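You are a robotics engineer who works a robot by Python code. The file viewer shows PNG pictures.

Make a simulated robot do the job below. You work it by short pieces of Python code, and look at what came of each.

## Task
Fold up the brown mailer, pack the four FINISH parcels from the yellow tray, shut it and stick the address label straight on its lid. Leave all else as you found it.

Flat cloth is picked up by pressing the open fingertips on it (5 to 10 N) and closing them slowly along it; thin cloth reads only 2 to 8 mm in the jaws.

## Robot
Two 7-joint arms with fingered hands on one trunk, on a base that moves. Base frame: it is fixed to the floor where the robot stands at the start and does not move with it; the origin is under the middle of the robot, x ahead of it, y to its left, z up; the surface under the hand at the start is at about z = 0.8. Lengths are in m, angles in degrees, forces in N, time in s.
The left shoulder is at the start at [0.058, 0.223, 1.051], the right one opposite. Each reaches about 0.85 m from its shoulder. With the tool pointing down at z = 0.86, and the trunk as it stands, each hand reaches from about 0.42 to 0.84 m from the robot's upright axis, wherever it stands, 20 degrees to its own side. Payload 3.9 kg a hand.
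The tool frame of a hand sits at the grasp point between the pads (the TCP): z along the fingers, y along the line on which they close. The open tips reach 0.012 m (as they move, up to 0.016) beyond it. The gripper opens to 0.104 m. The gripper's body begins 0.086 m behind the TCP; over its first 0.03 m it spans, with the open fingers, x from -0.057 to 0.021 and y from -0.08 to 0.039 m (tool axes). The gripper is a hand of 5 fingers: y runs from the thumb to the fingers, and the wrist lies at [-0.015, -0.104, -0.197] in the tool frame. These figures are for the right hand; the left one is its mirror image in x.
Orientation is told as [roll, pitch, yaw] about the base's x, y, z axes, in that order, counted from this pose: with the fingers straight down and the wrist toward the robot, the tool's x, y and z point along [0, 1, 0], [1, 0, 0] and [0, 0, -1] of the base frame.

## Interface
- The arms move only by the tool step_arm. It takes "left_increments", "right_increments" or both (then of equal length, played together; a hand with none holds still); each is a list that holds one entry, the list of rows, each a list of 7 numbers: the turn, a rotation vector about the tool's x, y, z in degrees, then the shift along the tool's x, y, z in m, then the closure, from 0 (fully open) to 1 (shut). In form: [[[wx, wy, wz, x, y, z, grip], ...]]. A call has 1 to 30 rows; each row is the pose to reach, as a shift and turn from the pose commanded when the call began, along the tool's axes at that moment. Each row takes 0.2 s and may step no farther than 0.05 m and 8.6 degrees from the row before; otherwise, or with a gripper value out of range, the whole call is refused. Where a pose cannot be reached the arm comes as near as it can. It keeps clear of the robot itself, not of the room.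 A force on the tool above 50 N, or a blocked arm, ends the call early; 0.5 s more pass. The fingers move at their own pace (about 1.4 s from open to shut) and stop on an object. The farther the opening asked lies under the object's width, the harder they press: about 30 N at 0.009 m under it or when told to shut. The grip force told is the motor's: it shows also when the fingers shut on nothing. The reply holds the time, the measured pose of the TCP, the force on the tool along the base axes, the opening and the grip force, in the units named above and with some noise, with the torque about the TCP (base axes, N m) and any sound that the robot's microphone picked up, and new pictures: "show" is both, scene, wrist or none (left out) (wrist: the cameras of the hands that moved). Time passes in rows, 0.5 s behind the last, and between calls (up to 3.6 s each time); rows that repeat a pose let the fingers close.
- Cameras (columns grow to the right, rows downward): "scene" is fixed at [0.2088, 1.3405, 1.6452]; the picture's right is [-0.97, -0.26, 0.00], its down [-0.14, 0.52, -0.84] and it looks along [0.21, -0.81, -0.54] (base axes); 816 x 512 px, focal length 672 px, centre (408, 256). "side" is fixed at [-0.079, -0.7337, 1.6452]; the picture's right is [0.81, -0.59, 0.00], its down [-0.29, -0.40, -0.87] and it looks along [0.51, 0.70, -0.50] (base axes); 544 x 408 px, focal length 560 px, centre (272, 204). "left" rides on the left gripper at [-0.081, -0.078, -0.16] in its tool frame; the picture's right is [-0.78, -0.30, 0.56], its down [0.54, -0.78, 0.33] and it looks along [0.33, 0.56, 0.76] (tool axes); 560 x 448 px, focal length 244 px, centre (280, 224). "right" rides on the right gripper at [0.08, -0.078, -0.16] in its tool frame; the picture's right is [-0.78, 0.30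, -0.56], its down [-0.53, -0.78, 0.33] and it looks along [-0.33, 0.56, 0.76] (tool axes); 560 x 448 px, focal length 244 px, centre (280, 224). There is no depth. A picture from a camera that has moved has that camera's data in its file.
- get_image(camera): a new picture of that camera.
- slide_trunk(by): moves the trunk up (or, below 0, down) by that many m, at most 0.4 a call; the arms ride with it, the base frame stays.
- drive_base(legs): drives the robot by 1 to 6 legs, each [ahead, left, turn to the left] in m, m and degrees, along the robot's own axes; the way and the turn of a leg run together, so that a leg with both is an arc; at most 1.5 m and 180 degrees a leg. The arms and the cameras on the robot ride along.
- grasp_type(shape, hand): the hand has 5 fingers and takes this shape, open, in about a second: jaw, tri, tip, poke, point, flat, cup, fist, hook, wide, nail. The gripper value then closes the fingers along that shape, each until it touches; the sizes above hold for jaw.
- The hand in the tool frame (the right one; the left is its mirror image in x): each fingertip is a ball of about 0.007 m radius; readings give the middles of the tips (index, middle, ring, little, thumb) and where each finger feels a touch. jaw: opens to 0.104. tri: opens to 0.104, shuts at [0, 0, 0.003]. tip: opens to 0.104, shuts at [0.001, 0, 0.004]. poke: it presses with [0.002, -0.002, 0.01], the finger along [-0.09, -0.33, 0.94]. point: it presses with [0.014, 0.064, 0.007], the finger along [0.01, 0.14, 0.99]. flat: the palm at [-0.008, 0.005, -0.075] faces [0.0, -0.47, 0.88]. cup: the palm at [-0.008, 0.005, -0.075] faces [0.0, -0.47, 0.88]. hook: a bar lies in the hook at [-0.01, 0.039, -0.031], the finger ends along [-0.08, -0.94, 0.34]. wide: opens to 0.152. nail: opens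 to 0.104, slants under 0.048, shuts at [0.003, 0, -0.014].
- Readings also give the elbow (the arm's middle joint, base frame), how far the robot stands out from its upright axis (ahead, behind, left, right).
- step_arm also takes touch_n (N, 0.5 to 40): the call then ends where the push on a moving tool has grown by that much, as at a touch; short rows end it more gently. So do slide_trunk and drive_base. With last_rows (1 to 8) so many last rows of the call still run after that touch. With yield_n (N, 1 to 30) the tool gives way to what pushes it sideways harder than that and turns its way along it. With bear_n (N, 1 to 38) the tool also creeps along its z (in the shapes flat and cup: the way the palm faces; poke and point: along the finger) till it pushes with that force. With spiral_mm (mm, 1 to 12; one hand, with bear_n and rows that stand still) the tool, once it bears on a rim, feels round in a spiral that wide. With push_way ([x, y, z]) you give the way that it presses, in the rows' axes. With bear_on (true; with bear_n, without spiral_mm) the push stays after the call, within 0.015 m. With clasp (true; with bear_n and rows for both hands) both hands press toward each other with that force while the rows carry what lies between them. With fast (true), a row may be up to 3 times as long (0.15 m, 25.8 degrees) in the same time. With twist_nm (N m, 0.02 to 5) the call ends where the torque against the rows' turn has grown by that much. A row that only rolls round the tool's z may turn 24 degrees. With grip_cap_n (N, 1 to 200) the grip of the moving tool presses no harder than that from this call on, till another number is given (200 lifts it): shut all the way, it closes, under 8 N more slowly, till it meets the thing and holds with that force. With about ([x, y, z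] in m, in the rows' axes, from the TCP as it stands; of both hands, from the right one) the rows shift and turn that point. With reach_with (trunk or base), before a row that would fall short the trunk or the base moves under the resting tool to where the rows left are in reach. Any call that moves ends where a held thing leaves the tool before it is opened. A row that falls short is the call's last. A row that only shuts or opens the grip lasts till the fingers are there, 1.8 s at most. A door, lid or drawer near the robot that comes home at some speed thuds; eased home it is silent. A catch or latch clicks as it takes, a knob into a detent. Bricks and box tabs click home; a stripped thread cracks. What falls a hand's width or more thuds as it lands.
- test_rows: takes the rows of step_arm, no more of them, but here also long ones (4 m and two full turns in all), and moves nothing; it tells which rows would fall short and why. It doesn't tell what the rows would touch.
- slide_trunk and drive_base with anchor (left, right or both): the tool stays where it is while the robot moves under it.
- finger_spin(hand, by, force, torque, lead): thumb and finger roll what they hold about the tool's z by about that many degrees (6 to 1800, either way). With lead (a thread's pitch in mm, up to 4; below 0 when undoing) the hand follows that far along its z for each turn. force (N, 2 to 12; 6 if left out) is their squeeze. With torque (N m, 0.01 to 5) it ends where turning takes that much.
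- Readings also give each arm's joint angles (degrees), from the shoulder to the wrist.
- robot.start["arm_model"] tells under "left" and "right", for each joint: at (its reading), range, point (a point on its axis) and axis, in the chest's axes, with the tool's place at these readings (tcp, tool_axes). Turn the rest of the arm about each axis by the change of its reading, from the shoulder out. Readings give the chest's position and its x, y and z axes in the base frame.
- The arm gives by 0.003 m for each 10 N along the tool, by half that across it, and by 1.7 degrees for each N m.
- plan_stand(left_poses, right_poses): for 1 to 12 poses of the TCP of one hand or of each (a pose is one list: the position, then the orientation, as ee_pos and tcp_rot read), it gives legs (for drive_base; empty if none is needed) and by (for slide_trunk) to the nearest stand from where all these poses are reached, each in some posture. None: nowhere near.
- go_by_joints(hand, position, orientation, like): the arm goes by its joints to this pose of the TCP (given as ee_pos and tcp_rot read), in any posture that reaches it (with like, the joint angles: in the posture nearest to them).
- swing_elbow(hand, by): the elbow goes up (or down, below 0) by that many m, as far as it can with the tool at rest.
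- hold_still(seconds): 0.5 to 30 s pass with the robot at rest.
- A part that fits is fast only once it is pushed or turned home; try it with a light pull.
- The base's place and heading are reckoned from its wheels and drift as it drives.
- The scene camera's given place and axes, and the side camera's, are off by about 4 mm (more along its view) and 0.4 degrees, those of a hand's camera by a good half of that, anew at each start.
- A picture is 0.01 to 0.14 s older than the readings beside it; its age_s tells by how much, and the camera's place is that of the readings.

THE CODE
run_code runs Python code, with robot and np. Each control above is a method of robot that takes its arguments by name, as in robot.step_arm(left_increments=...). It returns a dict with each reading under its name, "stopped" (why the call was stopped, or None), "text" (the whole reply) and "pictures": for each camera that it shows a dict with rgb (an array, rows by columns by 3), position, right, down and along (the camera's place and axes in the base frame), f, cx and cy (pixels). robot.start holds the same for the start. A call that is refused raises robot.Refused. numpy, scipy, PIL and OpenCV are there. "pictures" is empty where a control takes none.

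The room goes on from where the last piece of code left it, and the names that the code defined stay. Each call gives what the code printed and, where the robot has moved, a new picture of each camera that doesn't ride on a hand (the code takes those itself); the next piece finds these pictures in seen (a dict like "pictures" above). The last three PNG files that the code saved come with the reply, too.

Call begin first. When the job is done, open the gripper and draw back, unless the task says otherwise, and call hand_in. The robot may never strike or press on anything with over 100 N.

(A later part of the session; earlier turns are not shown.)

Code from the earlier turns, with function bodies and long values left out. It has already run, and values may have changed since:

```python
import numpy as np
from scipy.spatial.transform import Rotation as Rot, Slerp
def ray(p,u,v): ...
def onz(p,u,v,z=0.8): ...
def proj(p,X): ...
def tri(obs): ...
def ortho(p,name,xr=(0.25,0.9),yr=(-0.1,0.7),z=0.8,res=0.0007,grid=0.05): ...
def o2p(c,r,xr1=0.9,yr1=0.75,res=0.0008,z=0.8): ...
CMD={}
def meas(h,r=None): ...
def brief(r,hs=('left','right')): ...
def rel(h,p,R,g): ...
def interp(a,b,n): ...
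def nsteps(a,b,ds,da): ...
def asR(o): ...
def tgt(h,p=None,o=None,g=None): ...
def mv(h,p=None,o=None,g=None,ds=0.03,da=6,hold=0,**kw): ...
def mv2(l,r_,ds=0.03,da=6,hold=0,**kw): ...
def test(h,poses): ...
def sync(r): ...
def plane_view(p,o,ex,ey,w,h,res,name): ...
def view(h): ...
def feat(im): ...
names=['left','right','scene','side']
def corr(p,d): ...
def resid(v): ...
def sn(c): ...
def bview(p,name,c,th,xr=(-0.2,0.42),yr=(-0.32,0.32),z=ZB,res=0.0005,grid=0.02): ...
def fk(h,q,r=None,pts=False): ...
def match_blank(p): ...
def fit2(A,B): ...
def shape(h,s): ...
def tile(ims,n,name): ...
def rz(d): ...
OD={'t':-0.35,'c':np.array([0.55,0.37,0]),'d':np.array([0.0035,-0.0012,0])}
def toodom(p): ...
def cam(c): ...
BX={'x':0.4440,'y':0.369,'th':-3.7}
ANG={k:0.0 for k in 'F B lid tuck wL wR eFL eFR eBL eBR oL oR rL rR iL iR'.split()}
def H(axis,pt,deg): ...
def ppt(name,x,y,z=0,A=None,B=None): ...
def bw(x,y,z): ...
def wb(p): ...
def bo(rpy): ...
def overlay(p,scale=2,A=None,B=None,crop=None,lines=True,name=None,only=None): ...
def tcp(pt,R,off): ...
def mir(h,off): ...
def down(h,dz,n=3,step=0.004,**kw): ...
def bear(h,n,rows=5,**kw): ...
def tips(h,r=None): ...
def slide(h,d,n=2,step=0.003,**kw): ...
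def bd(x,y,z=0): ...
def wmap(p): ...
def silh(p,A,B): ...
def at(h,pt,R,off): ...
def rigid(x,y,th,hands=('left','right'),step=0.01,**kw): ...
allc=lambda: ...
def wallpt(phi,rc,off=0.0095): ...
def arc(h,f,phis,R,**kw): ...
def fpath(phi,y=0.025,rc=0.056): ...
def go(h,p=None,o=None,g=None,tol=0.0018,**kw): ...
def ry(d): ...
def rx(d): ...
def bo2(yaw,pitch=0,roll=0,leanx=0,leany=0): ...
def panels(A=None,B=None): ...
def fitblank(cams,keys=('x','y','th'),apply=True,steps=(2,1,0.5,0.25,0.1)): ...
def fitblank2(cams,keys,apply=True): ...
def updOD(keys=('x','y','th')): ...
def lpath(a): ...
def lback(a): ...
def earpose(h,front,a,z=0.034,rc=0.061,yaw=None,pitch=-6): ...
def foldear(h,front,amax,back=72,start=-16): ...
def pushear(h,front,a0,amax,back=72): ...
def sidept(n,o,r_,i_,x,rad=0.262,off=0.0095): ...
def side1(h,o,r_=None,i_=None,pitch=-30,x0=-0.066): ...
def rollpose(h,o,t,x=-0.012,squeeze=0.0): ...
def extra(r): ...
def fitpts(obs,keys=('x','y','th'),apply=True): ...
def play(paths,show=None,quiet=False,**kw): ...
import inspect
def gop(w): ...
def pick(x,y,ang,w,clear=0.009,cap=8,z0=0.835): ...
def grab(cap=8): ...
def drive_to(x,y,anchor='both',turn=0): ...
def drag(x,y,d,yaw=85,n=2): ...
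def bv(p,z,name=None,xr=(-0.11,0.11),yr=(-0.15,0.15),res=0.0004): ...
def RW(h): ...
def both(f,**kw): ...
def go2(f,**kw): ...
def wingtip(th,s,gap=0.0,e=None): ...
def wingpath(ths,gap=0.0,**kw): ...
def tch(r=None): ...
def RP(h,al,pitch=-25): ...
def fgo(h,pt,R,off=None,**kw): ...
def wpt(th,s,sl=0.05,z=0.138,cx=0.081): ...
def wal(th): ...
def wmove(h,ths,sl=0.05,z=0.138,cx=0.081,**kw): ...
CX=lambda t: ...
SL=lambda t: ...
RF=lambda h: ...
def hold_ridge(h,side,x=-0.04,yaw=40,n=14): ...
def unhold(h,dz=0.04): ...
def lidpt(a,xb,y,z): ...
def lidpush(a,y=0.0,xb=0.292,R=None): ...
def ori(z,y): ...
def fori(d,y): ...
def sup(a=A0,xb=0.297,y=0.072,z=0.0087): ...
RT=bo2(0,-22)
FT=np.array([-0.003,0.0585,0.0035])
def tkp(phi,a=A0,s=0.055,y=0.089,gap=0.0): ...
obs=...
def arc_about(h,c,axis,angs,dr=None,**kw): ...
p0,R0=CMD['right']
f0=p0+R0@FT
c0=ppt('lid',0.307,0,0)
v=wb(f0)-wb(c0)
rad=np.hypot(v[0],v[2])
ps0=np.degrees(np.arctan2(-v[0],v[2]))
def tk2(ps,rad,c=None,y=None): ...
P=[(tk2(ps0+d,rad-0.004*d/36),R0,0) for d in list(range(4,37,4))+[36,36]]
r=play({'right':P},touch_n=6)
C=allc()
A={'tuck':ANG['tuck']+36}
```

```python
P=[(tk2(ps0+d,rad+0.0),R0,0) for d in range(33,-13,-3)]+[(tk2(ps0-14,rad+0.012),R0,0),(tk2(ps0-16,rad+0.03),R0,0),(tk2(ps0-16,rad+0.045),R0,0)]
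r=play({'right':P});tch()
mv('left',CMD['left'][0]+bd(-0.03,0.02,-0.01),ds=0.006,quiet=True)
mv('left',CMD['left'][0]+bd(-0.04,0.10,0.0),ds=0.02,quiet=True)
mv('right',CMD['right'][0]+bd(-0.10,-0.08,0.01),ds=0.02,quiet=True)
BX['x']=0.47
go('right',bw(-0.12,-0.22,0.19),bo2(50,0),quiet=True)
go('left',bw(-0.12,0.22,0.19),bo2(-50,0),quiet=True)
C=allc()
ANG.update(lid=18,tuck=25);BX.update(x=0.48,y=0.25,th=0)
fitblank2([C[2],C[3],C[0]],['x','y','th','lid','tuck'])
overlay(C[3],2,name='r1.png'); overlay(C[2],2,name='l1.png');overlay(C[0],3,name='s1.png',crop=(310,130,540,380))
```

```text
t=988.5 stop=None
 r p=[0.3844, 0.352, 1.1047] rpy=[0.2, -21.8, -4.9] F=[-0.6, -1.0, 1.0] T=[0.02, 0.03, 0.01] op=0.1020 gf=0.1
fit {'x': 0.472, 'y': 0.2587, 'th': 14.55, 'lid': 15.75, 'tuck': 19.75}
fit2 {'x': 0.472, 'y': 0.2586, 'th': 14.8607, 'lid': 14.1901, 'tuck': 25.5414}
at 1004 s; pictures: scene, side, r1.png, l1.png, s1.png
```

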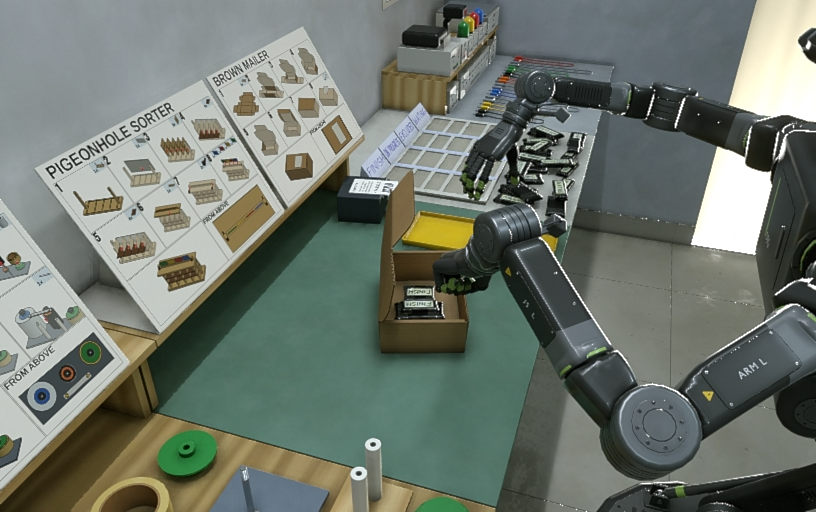

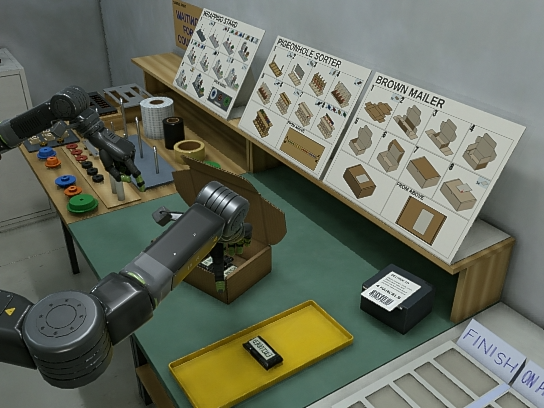

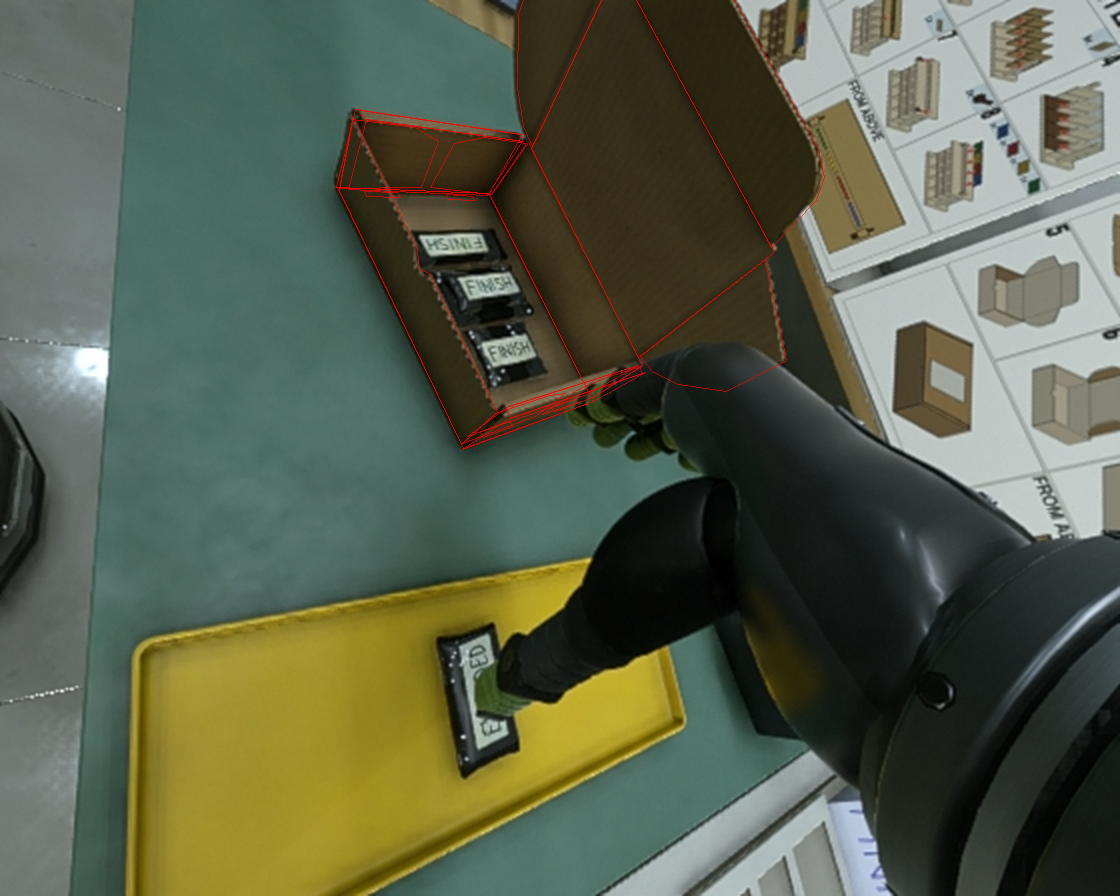

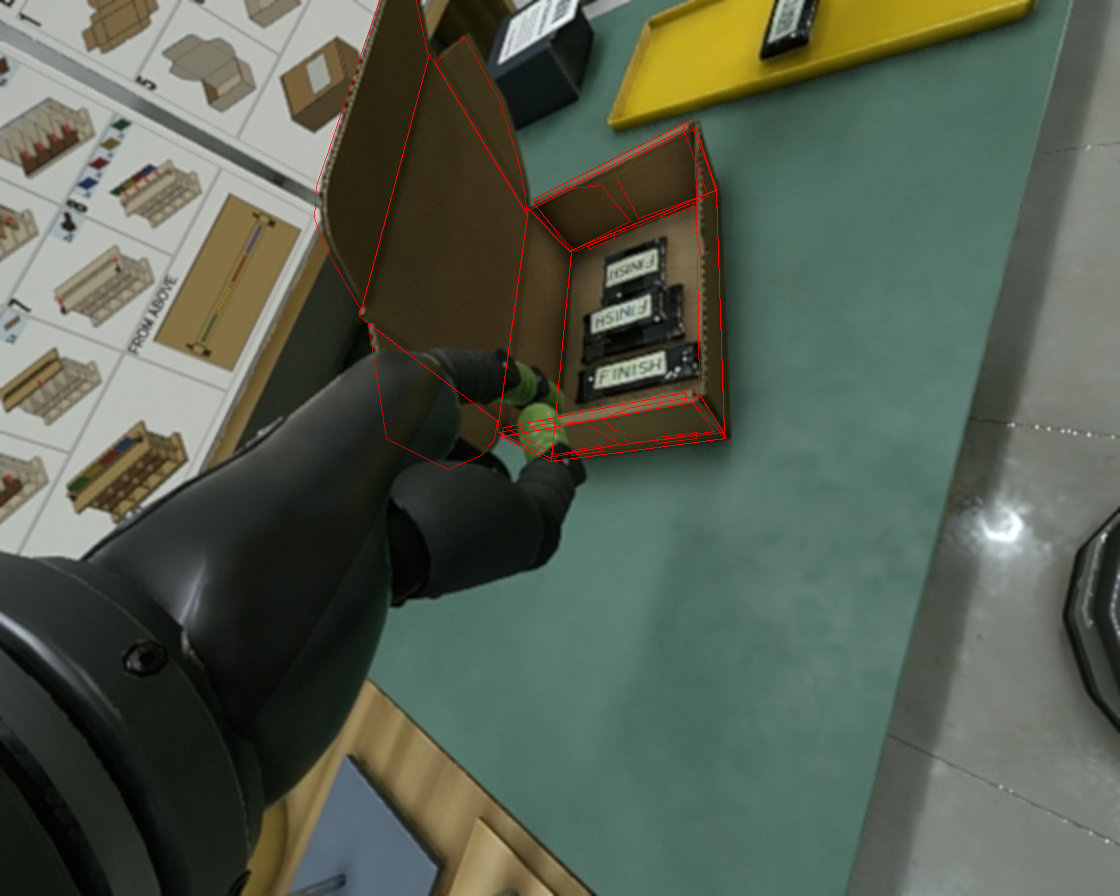

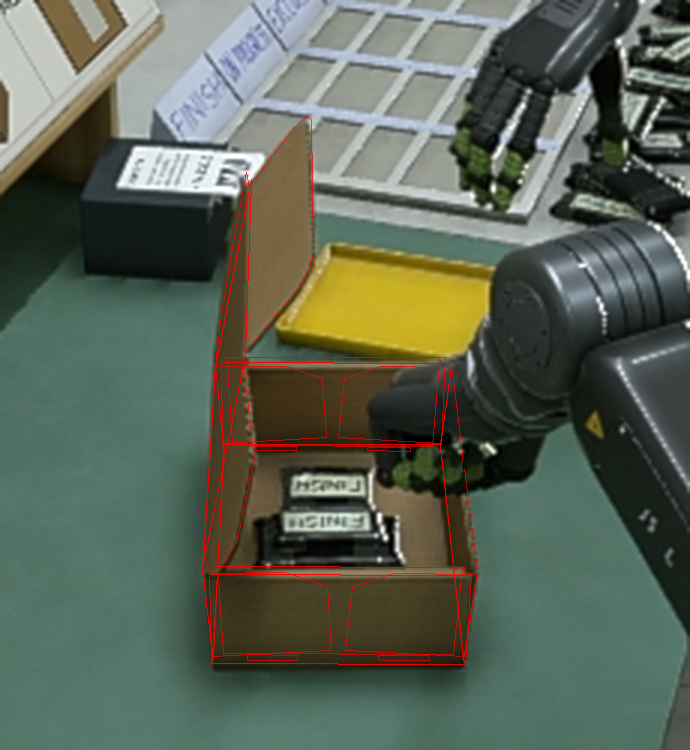

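```python
go2(lambda h,s:(bw(-0.11,0.22*s,0.18),bo2(-50*s,0)))
tp=bw(-0.58,0,0);print(tp)
drive_to(tp[0],tp[1],turn=14.8+4.7)
go2(lambda h,s:(bw(-0.08,0.22*s,0.17),bo2(-50*s,0)))
C=allc()
fitblank2([C[2],C[3]],['x','y','th','lid','tuck'])
overlay(C[3],2,name='r1.png'); overlay(C[2],2,name='l1.png')
a=bview(C[3],None,(BX['x'],BX['y']),BX['th'],xr=(-0.11,0.11),yr=(-0.15,0.15),z=0.877,res=0.0004);b=bview(C[2],None,(BX['x'],BX['y']),BX['th'],xr=(-0.11,0.11),yr=(-0.15,0.15),z=0.877,res=0.0004)
tile([a,b],2,'o.png')
```

```text
t=1006.6 stop=None
 l p=[0.309, 0.4435, 0.9786] rpy=[0.7, -0.6, -33.8] F=[-0.2, 0.3, -0.9] T=[-0.01, 0.03, 0.05] op=0.0000 gf=0.0
 r p=[0.4246, 0.021, 0.9787] rpy=[0.5, -0.5, 66.6] F=[0.1, -0.2, 0.0] T=[0.01, -0.02, 0.0] op=0.1020 gf=0.0
[-0.0885659   0.10979933  0.8       ]
t=1011.7 stop=None
 l p=[0.3069, 0.4438, 0.9785] rpy=[0.7, -0.3, -33.4] F=[0.0, 0.0, 0.1] T=[0.01, 0.02, -0.01] op=0.0000 gf=0.1
 r p=[0.4259, 0.0211, 0.9775] rpy=[0.8, -0.5, 67.0] F=[0.2, 0.5, -0.3] T=[0.0, 0.02, 0.03] op=0.1020 gf=0.0
[-0.0559, 0.1308, 14.8]
t=1014.3 stop=None
 l p=[0.3431, 0.4498, 0.9693] rpy=[0.1, -0.1, -35.2] F=[0.1, 0.8, 0.4] T=[-0.02, 0.01, 0.03] op=0.0000 gf=0.1
 r p=[0.4507, 0.0274, 0.9688] rpy=[-0.5, 0.5, 64.7] F=[0.1, -0.4, -0.4] T=[-0.02, -0.03, 0.02] op=0.1020 gf=0.0
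fit {'x': 0.468, 'y': 0.2586, 'th': 15.1607, 'lid': 18.6901, 'tuck': 25.5414}
fit2 {'x': 0.4682, 'y': 0.2587, 'th': 15.0761, 'lid': 20.7598, 'tuck': 26.9539}
at 1014 s; pictures: scene, side, r1.png, l1.png, o.png
```

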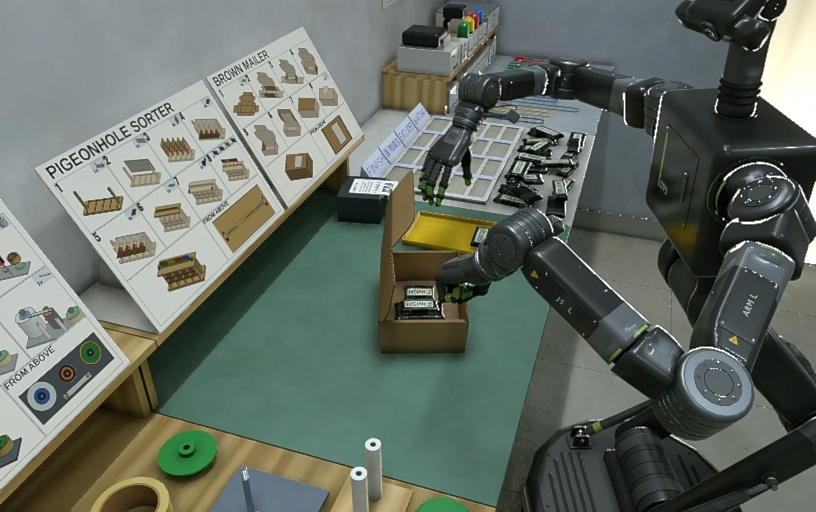

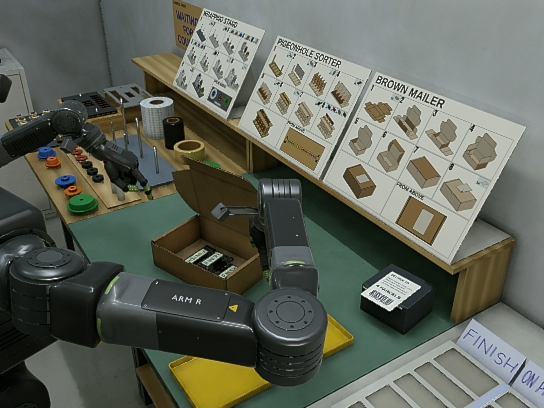

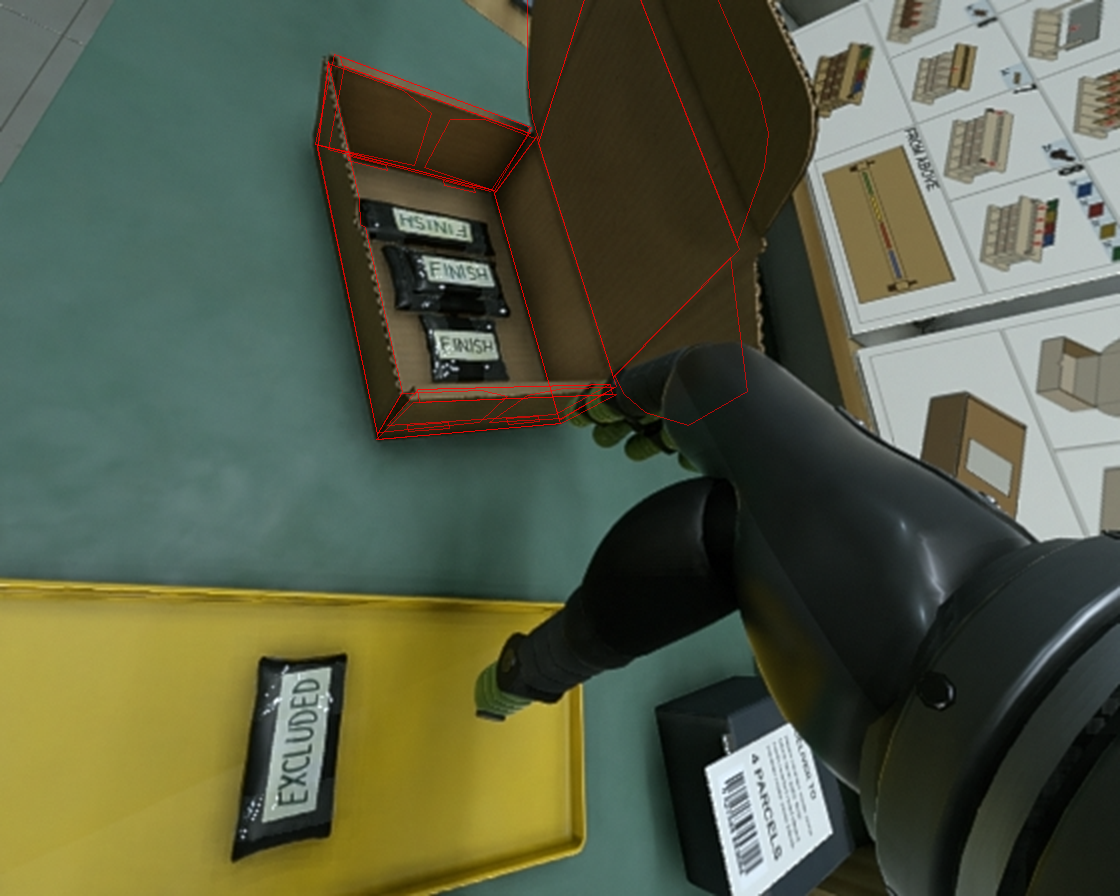

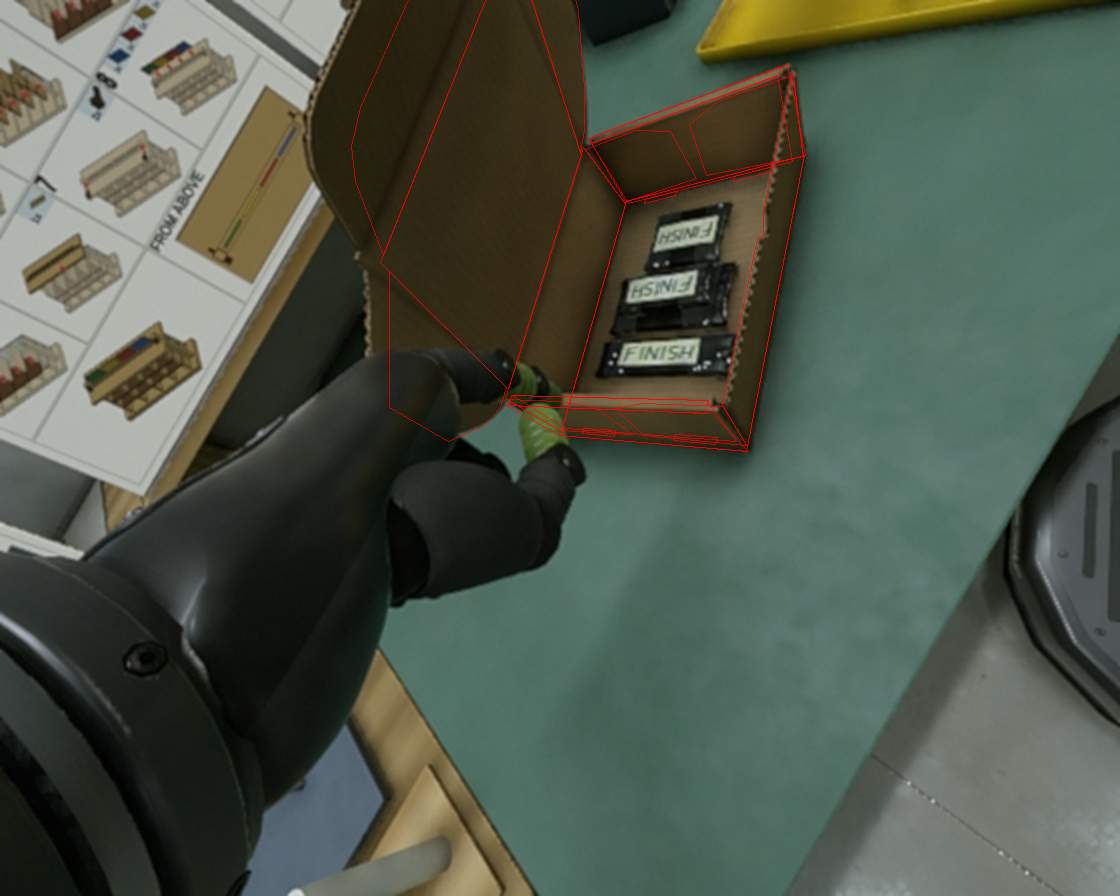

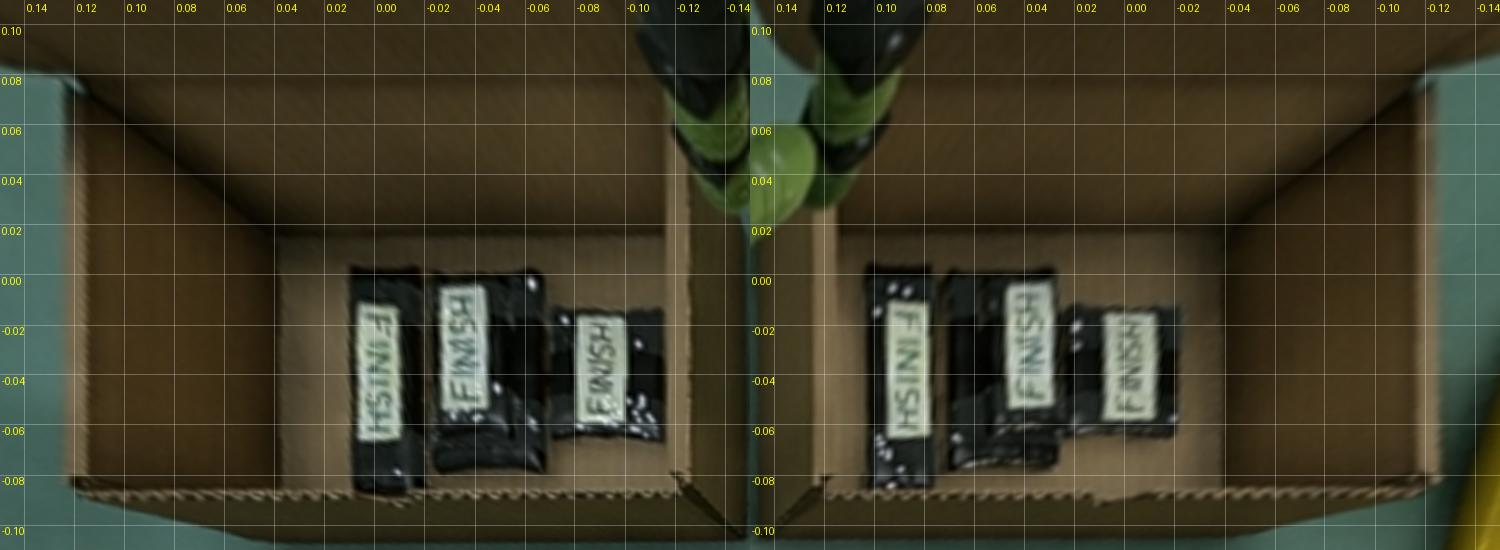

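```python
obs=[(C[3],'lid',(0.307,-0.112,0),(764/2,241/2)),(C[2],'lid',(0.307,0.112,0),(359/2,255/2))]
fitpts(obs,['lid']);ANG['tuck']=26
def tkpose(a,phi,pitch,s=0.058,y=0.0,yaw=0):
    R=bo2(yaw,pitch);return (ppt('tuck',0.307+s,y,0,A={'lid':a,'tuck':phi}),R)
a0=ANG['lid'];ph0=26
print(test('right',[tkpose(a0,ph0,-38,0.11),tkpose(a0,ph0,-38),tkpose(-18,105,-70)]))
fgo('right',(-0.06,-0.12,0.30),bo2(20,-30),off=FT,quiet=True)
go('right',*tkpose(a0,ph0,-38,0.105),g=gop(0.035))
def hold_ridge(h,y,x=-0.04,yaw=25,n=14):
    s=1 if h=='left' else -1;R=bo2(-yaw*s,0)
    fgo(h,(x,y,0.12),R,quiet=True);fgo(h,(x,y,0.094),R,quiet=True)
    r=down(h,0.016,n=3,step=0.002,quiet=True);tch()
    r=bear(h,n);tch();return r
hold_ridge('left',0.1222,yaw=22)
go('right',*tkpose(a0,ph0,-38))
C=allc()
overlay(C[3],2,name='r1.png'); overlay(C[2],2,name='l1.png');overlay(C[0],3,name='s1.png',crop=(310,130,540,380))
```

```text
pts {'lid': 15.1178} 4.0
every row is in reach
right fingertips at the last pose, as now bent (base frame): [[0.541, 0.313, 0.97], [0.547, 0.298, 0.973], [0.549, 0.282, 0.979], [0.536, 0.26, 0.984], [0.524, 0.276, 0.858]]
t=1020.5 stop=None
 r p=[0.4771, 0.2642, 1.1072] rpy=[-1.1, -37.8, 13.5] F=[-0.7, 1.4, 0.2] T=[-0.02, 0.0, -0.02] op=0.0356 gf=0.0
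left [[-0.0374, 0.1218, 0.0991], None, None, None, None]
t=1026.0 stop=None
 l p=[0.3388, 0.3931, 0.8717] rpy=[0.6, -6.1, -3.1] F=[-2.3, 1.2, 11.7] T=[-0.27, -0.84, -0.05] op=0.0001 gf=0.1
 left_touch: [[-0.0181, 0.0683, 0.0054], None, None, None, None]
left [[-0.0394, 0.1218, 0.0987], None, None, None, None]
t=1027.2 stop=None
 r p=[0.4705, 0.2587, 1.0743] rpy=[1.1, -38.4, 14.1] F=[-1.2, 0.2, 5.1] T=[0.0, -0.09, 0.03] op=0.0363 gf=0.0
 left_touch: [[-0.02, 0.0698, 0.0037], None, None, None, None]
 right_touch: [[0.006, 0.0211, 0.0084], [-0.0103, 0.0215, 0.0083], None, None, None]
at 1027 s; pictures: scene, side, r1.png, l1.png, s1.png
```

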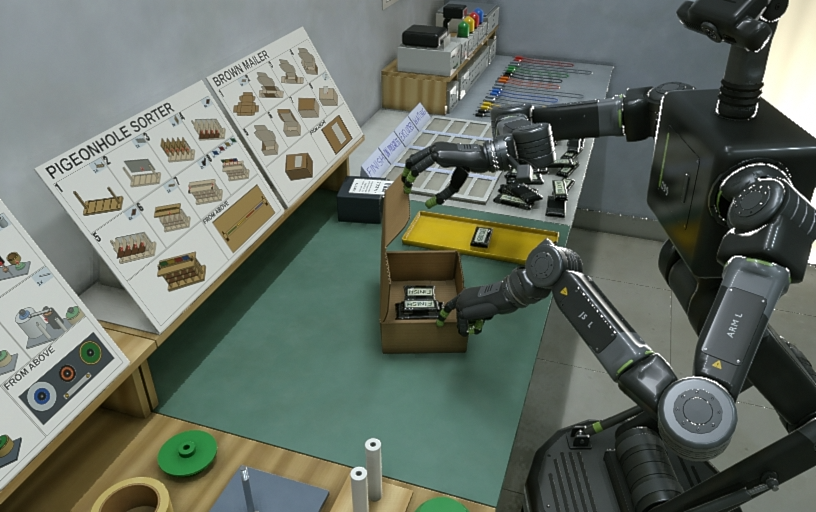

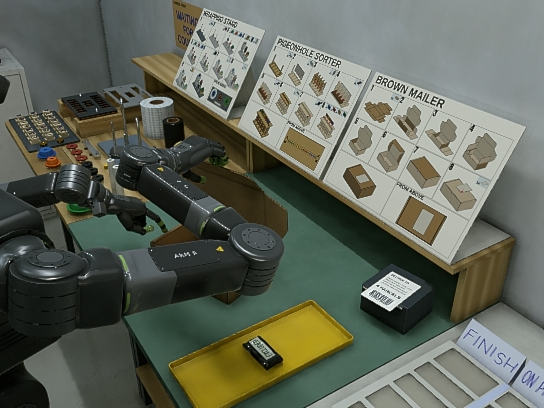

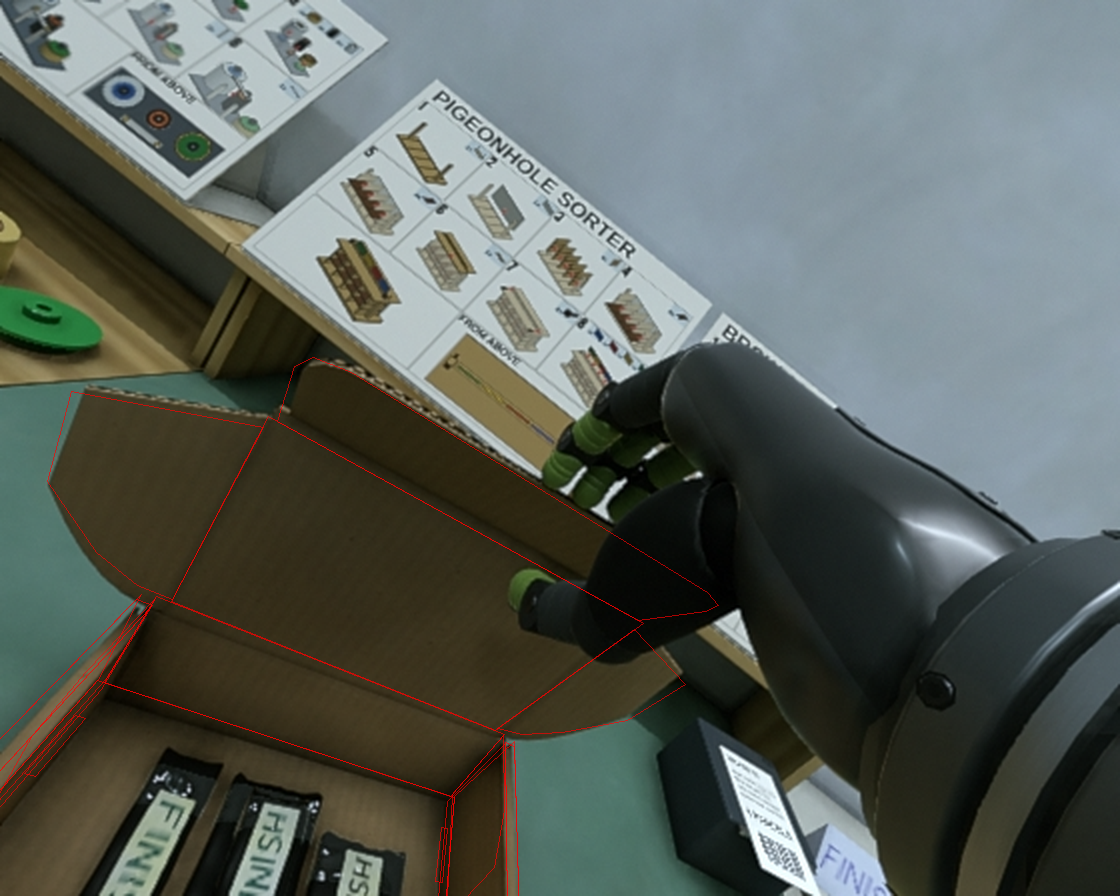

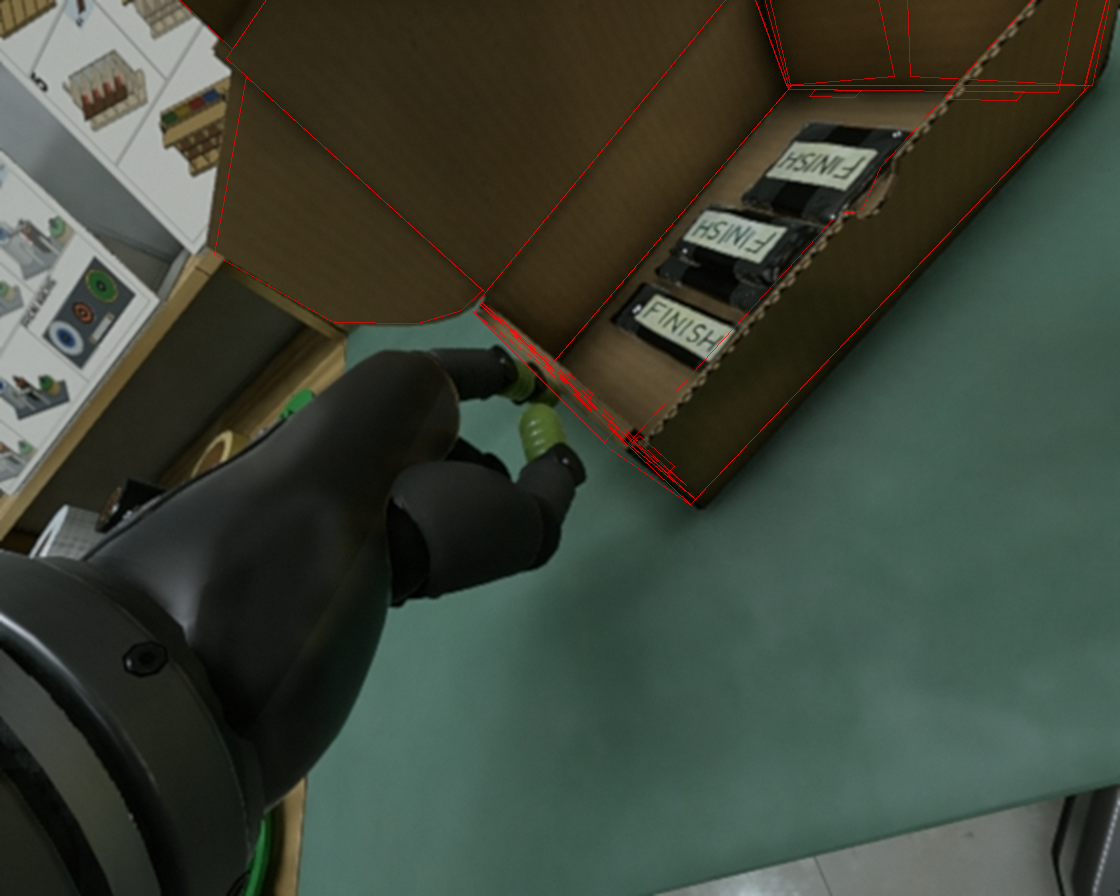

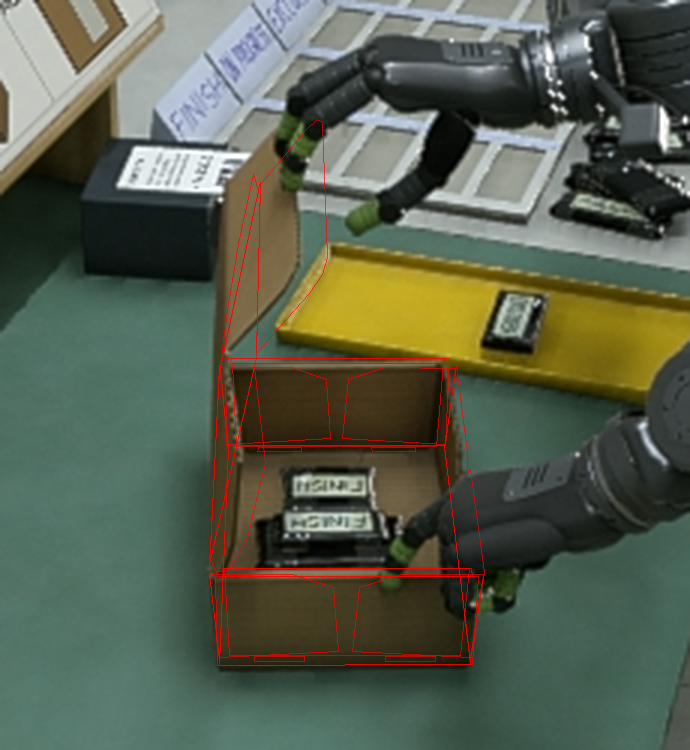

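```python
print(R0.round(3))
import types
used={}
for n,f in list(globals().items()):
    if isinstance(f,types.FunctionType) and f.__globals__ is globals():
        def names(co):
            s=set(co.co_names)
            for c in co.co_consts:
                if isinstance(c,types.CodeType): s|=names(c)
            return s
        for g_ in names(f.__code__):
            if g_ in globals() and not callable(globals()[g_]) and not isinstance(globals()[g_],types.ModuleType): used.setdefault(g_,[]).append(n)
for k,v_ in used.items(): print(k,v_[:8])
```

```text
[[ 0.084  0.924  0.373]
 [ 0.996 -0.078 -0.032]
 [ 0.     0.375 -0.927]]
R0 ['rpy2R', 'R2rpy', 'tk2']
T ['R2rpy', 'rel', 'nsteps', 'corr', 'bview', 'fk', 'fit2', 'bear']
ST ['meas', 'sync', 'fk', 'shape', 'tips', 'pushear', '_play', 'drive_to']
CMD ['rel', 'tgt', 'mv', 'mv2', 'sync', 'down', 'bear', 'slide']
HEARD ['play']
GR ['tgt', 'mv', 'test', 'shape', 'bear', 'slide', 'rigid', 'arc']
robot ['test', 'cam', 'shape', '_play', 'drive_to']
DC ['cam', 'sn']
VIEWS ['view']
obs ['resid']
ALL ['resid']
r_ ['resid']
cand ['resid']
seen ['sn']
AM ['fk']
xr ['match_blank']
REF_F ['match_blank']
res ['match_blank']
ZB ['match_blank']
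yr ['match_blank']
hw ['match_blank']
sw ['match_blank']
XY ['match_blank']
OD ['toodom', 'updOD']
BX ['panels', 'bw', 'wb', 'bo', 'bd', 'fitblank', 'rigid', 'bo2']
ANG ['fitblank', '_src_panels', 'fitblank2', 'fitpts']
Rr ['fpath', 'lidpush']
MID ['fpath']
x ['fitblank2', 'fitpts']
HIDX ['lpath']
POINT ['earpose', 'wingpath', 'fgo', 'wmove', 'lidpush', 'sup']
THUMB ['side1']
AL ['RW', 'wingtip']
RS ['sup']
RT ['tkp']
FT ['tkp', 'tk2']
v ['tk2']
c0 ['tk2']
at 1027 s; pictures: none, as the robot has not moved
```

```python
R0=np.array([[0,1,0],[1,0,0],[0,0,-1.]]).T
del tk2
_R0=R0.copy()
def rpy2R(rpy,_R=_R0): return Rot.from_euler('xyz',rpy,degrees=True).as_matrix()@_R
def R2rpy(R,_R=_R0): return Rot.from_matrix(R@_R.T).as_euler('xyz',degrees=True)
for h in('left','right'): CMD[h]=meas(h)
tch();print(tips('left').round(3))
mv('right',CMD['right'][0]+bd(-0.02,0,0.03),ds=0.008,hold=1);tch()
C=allc()
fitblank([C[0],C[1]],['lid','tuck'],apply=False)
overlay(C[3],2,name='r1.png'); overlay(C[2],2,name='l1.png');overlay(C[0],3,name='s1.png',crop=(310,130,540,380))
```

```text
left [[-0.0306, 0.1233, 0.0739], None, None, None, None]
right [[0.024, 0.0052, 0.2809], [0.0242, -0.0111, 0.281], None, None, None]
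[[-0.034  0.131  0.078]
 [-0.1    0.177  0.126]
 [-0.099  0.192  0.13 ]
 [-0.096  0.204  0.135]
 [-0.07   0.139  0.101]]
t=1029.6 stop=None
 r p=[0.4552, 0.2541, 1.1006] rpy=[1.0, -37.9, 14.0] F=[0.0, -0.1, 0.1] T=[0.0, 0.02, -0.02] op=0.0360 gf=0.1
 left_touch: [[-0.0178, 0.068, 0.0057], None, None, None, None]
left [[-0.0292, 0.1251, 0.0734], None, None, None, None]
fit {'lid': 12.6178, 'tuck': 19.75}
at 1030 s; pictures: scene, side, r1.png, l1.png, s1.png
```

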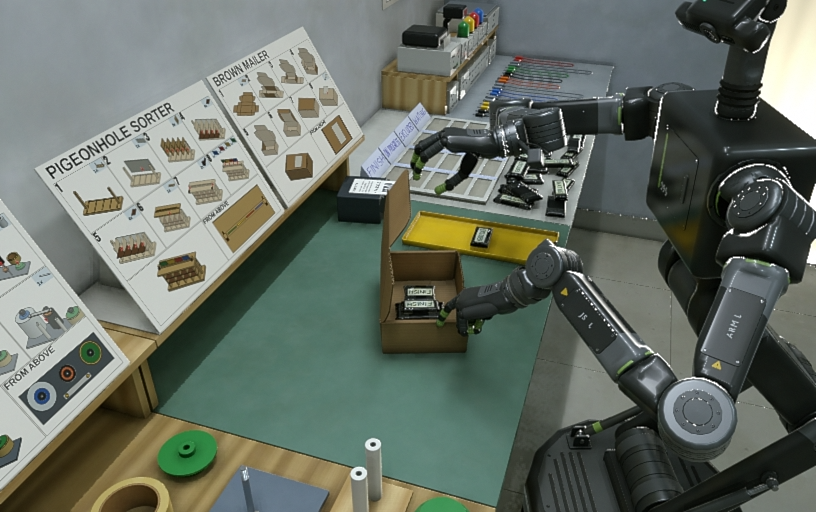

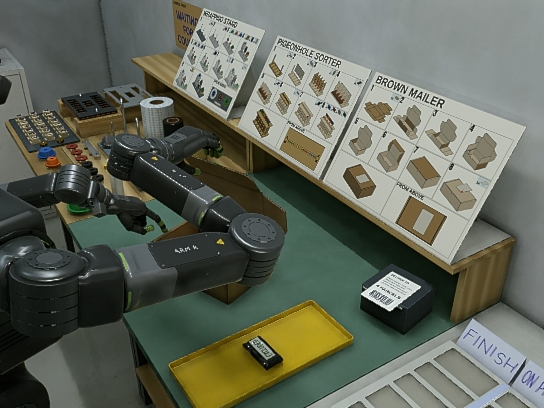

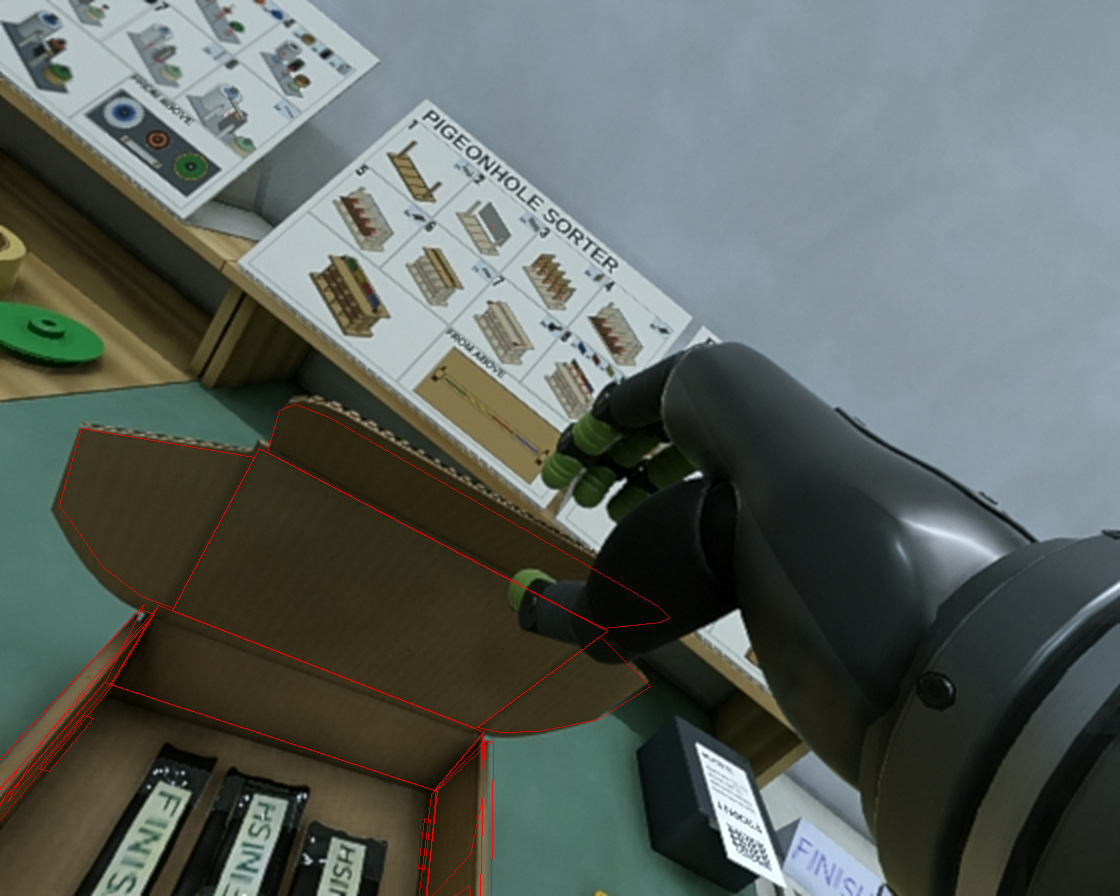

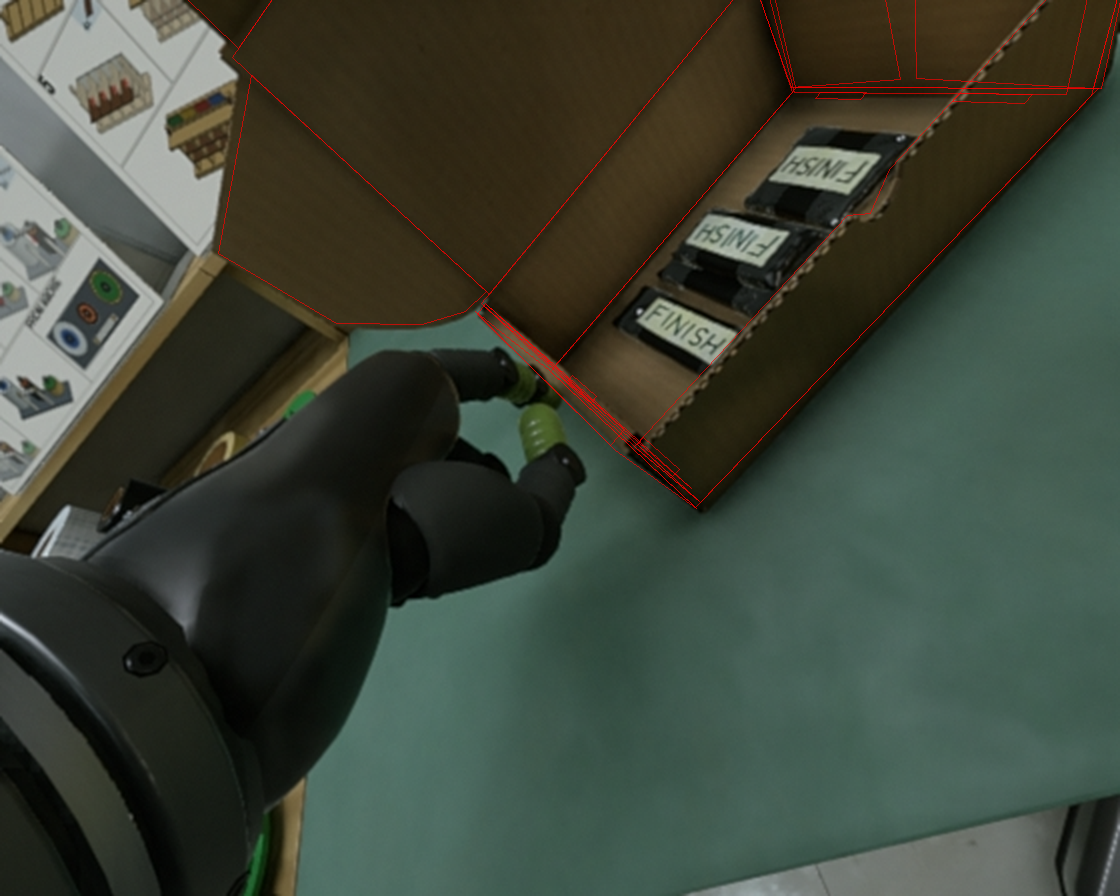

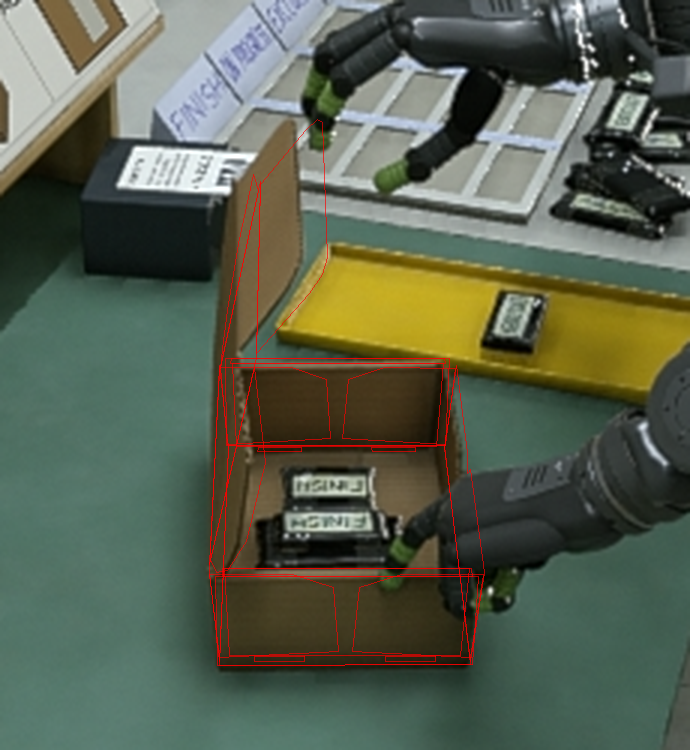

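```python
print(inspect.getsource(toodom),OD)
unhold('left',0.05)
go('left',bw(-0.08,0.22,0.17),bo2(-50,0),quiet=True)
C=allc()
ANG.update(lid=12.5,tuck=24)
fitblank([C[2],C[3]],['x','y','th'])
bx_w=dict(BX)
fitblank([C[0],C[1]],['x','y'])
dxy=np.array([bx_w['x']-BX['x'],bx_w['y']-BX['y'],0]);print(dxy)
BX.update(bx_w)
overlay(C[3],2,name='r1.png'); overlay(C[2],2,name='l1.png')
```

```text
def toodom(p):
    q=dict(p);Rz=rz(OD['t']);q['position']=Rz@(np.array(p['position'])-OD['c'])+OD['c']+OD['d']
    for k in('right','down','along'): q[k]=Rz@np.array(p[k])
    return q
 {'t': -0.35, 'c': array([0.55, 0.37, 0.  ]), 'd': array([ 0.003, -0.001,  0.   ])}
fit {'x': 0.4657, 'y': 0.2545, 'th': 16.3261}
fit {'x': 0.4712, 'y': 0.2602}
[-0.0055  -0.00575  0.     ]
at 1033 s; pictures: scene, side, r1.png, l1.png
```

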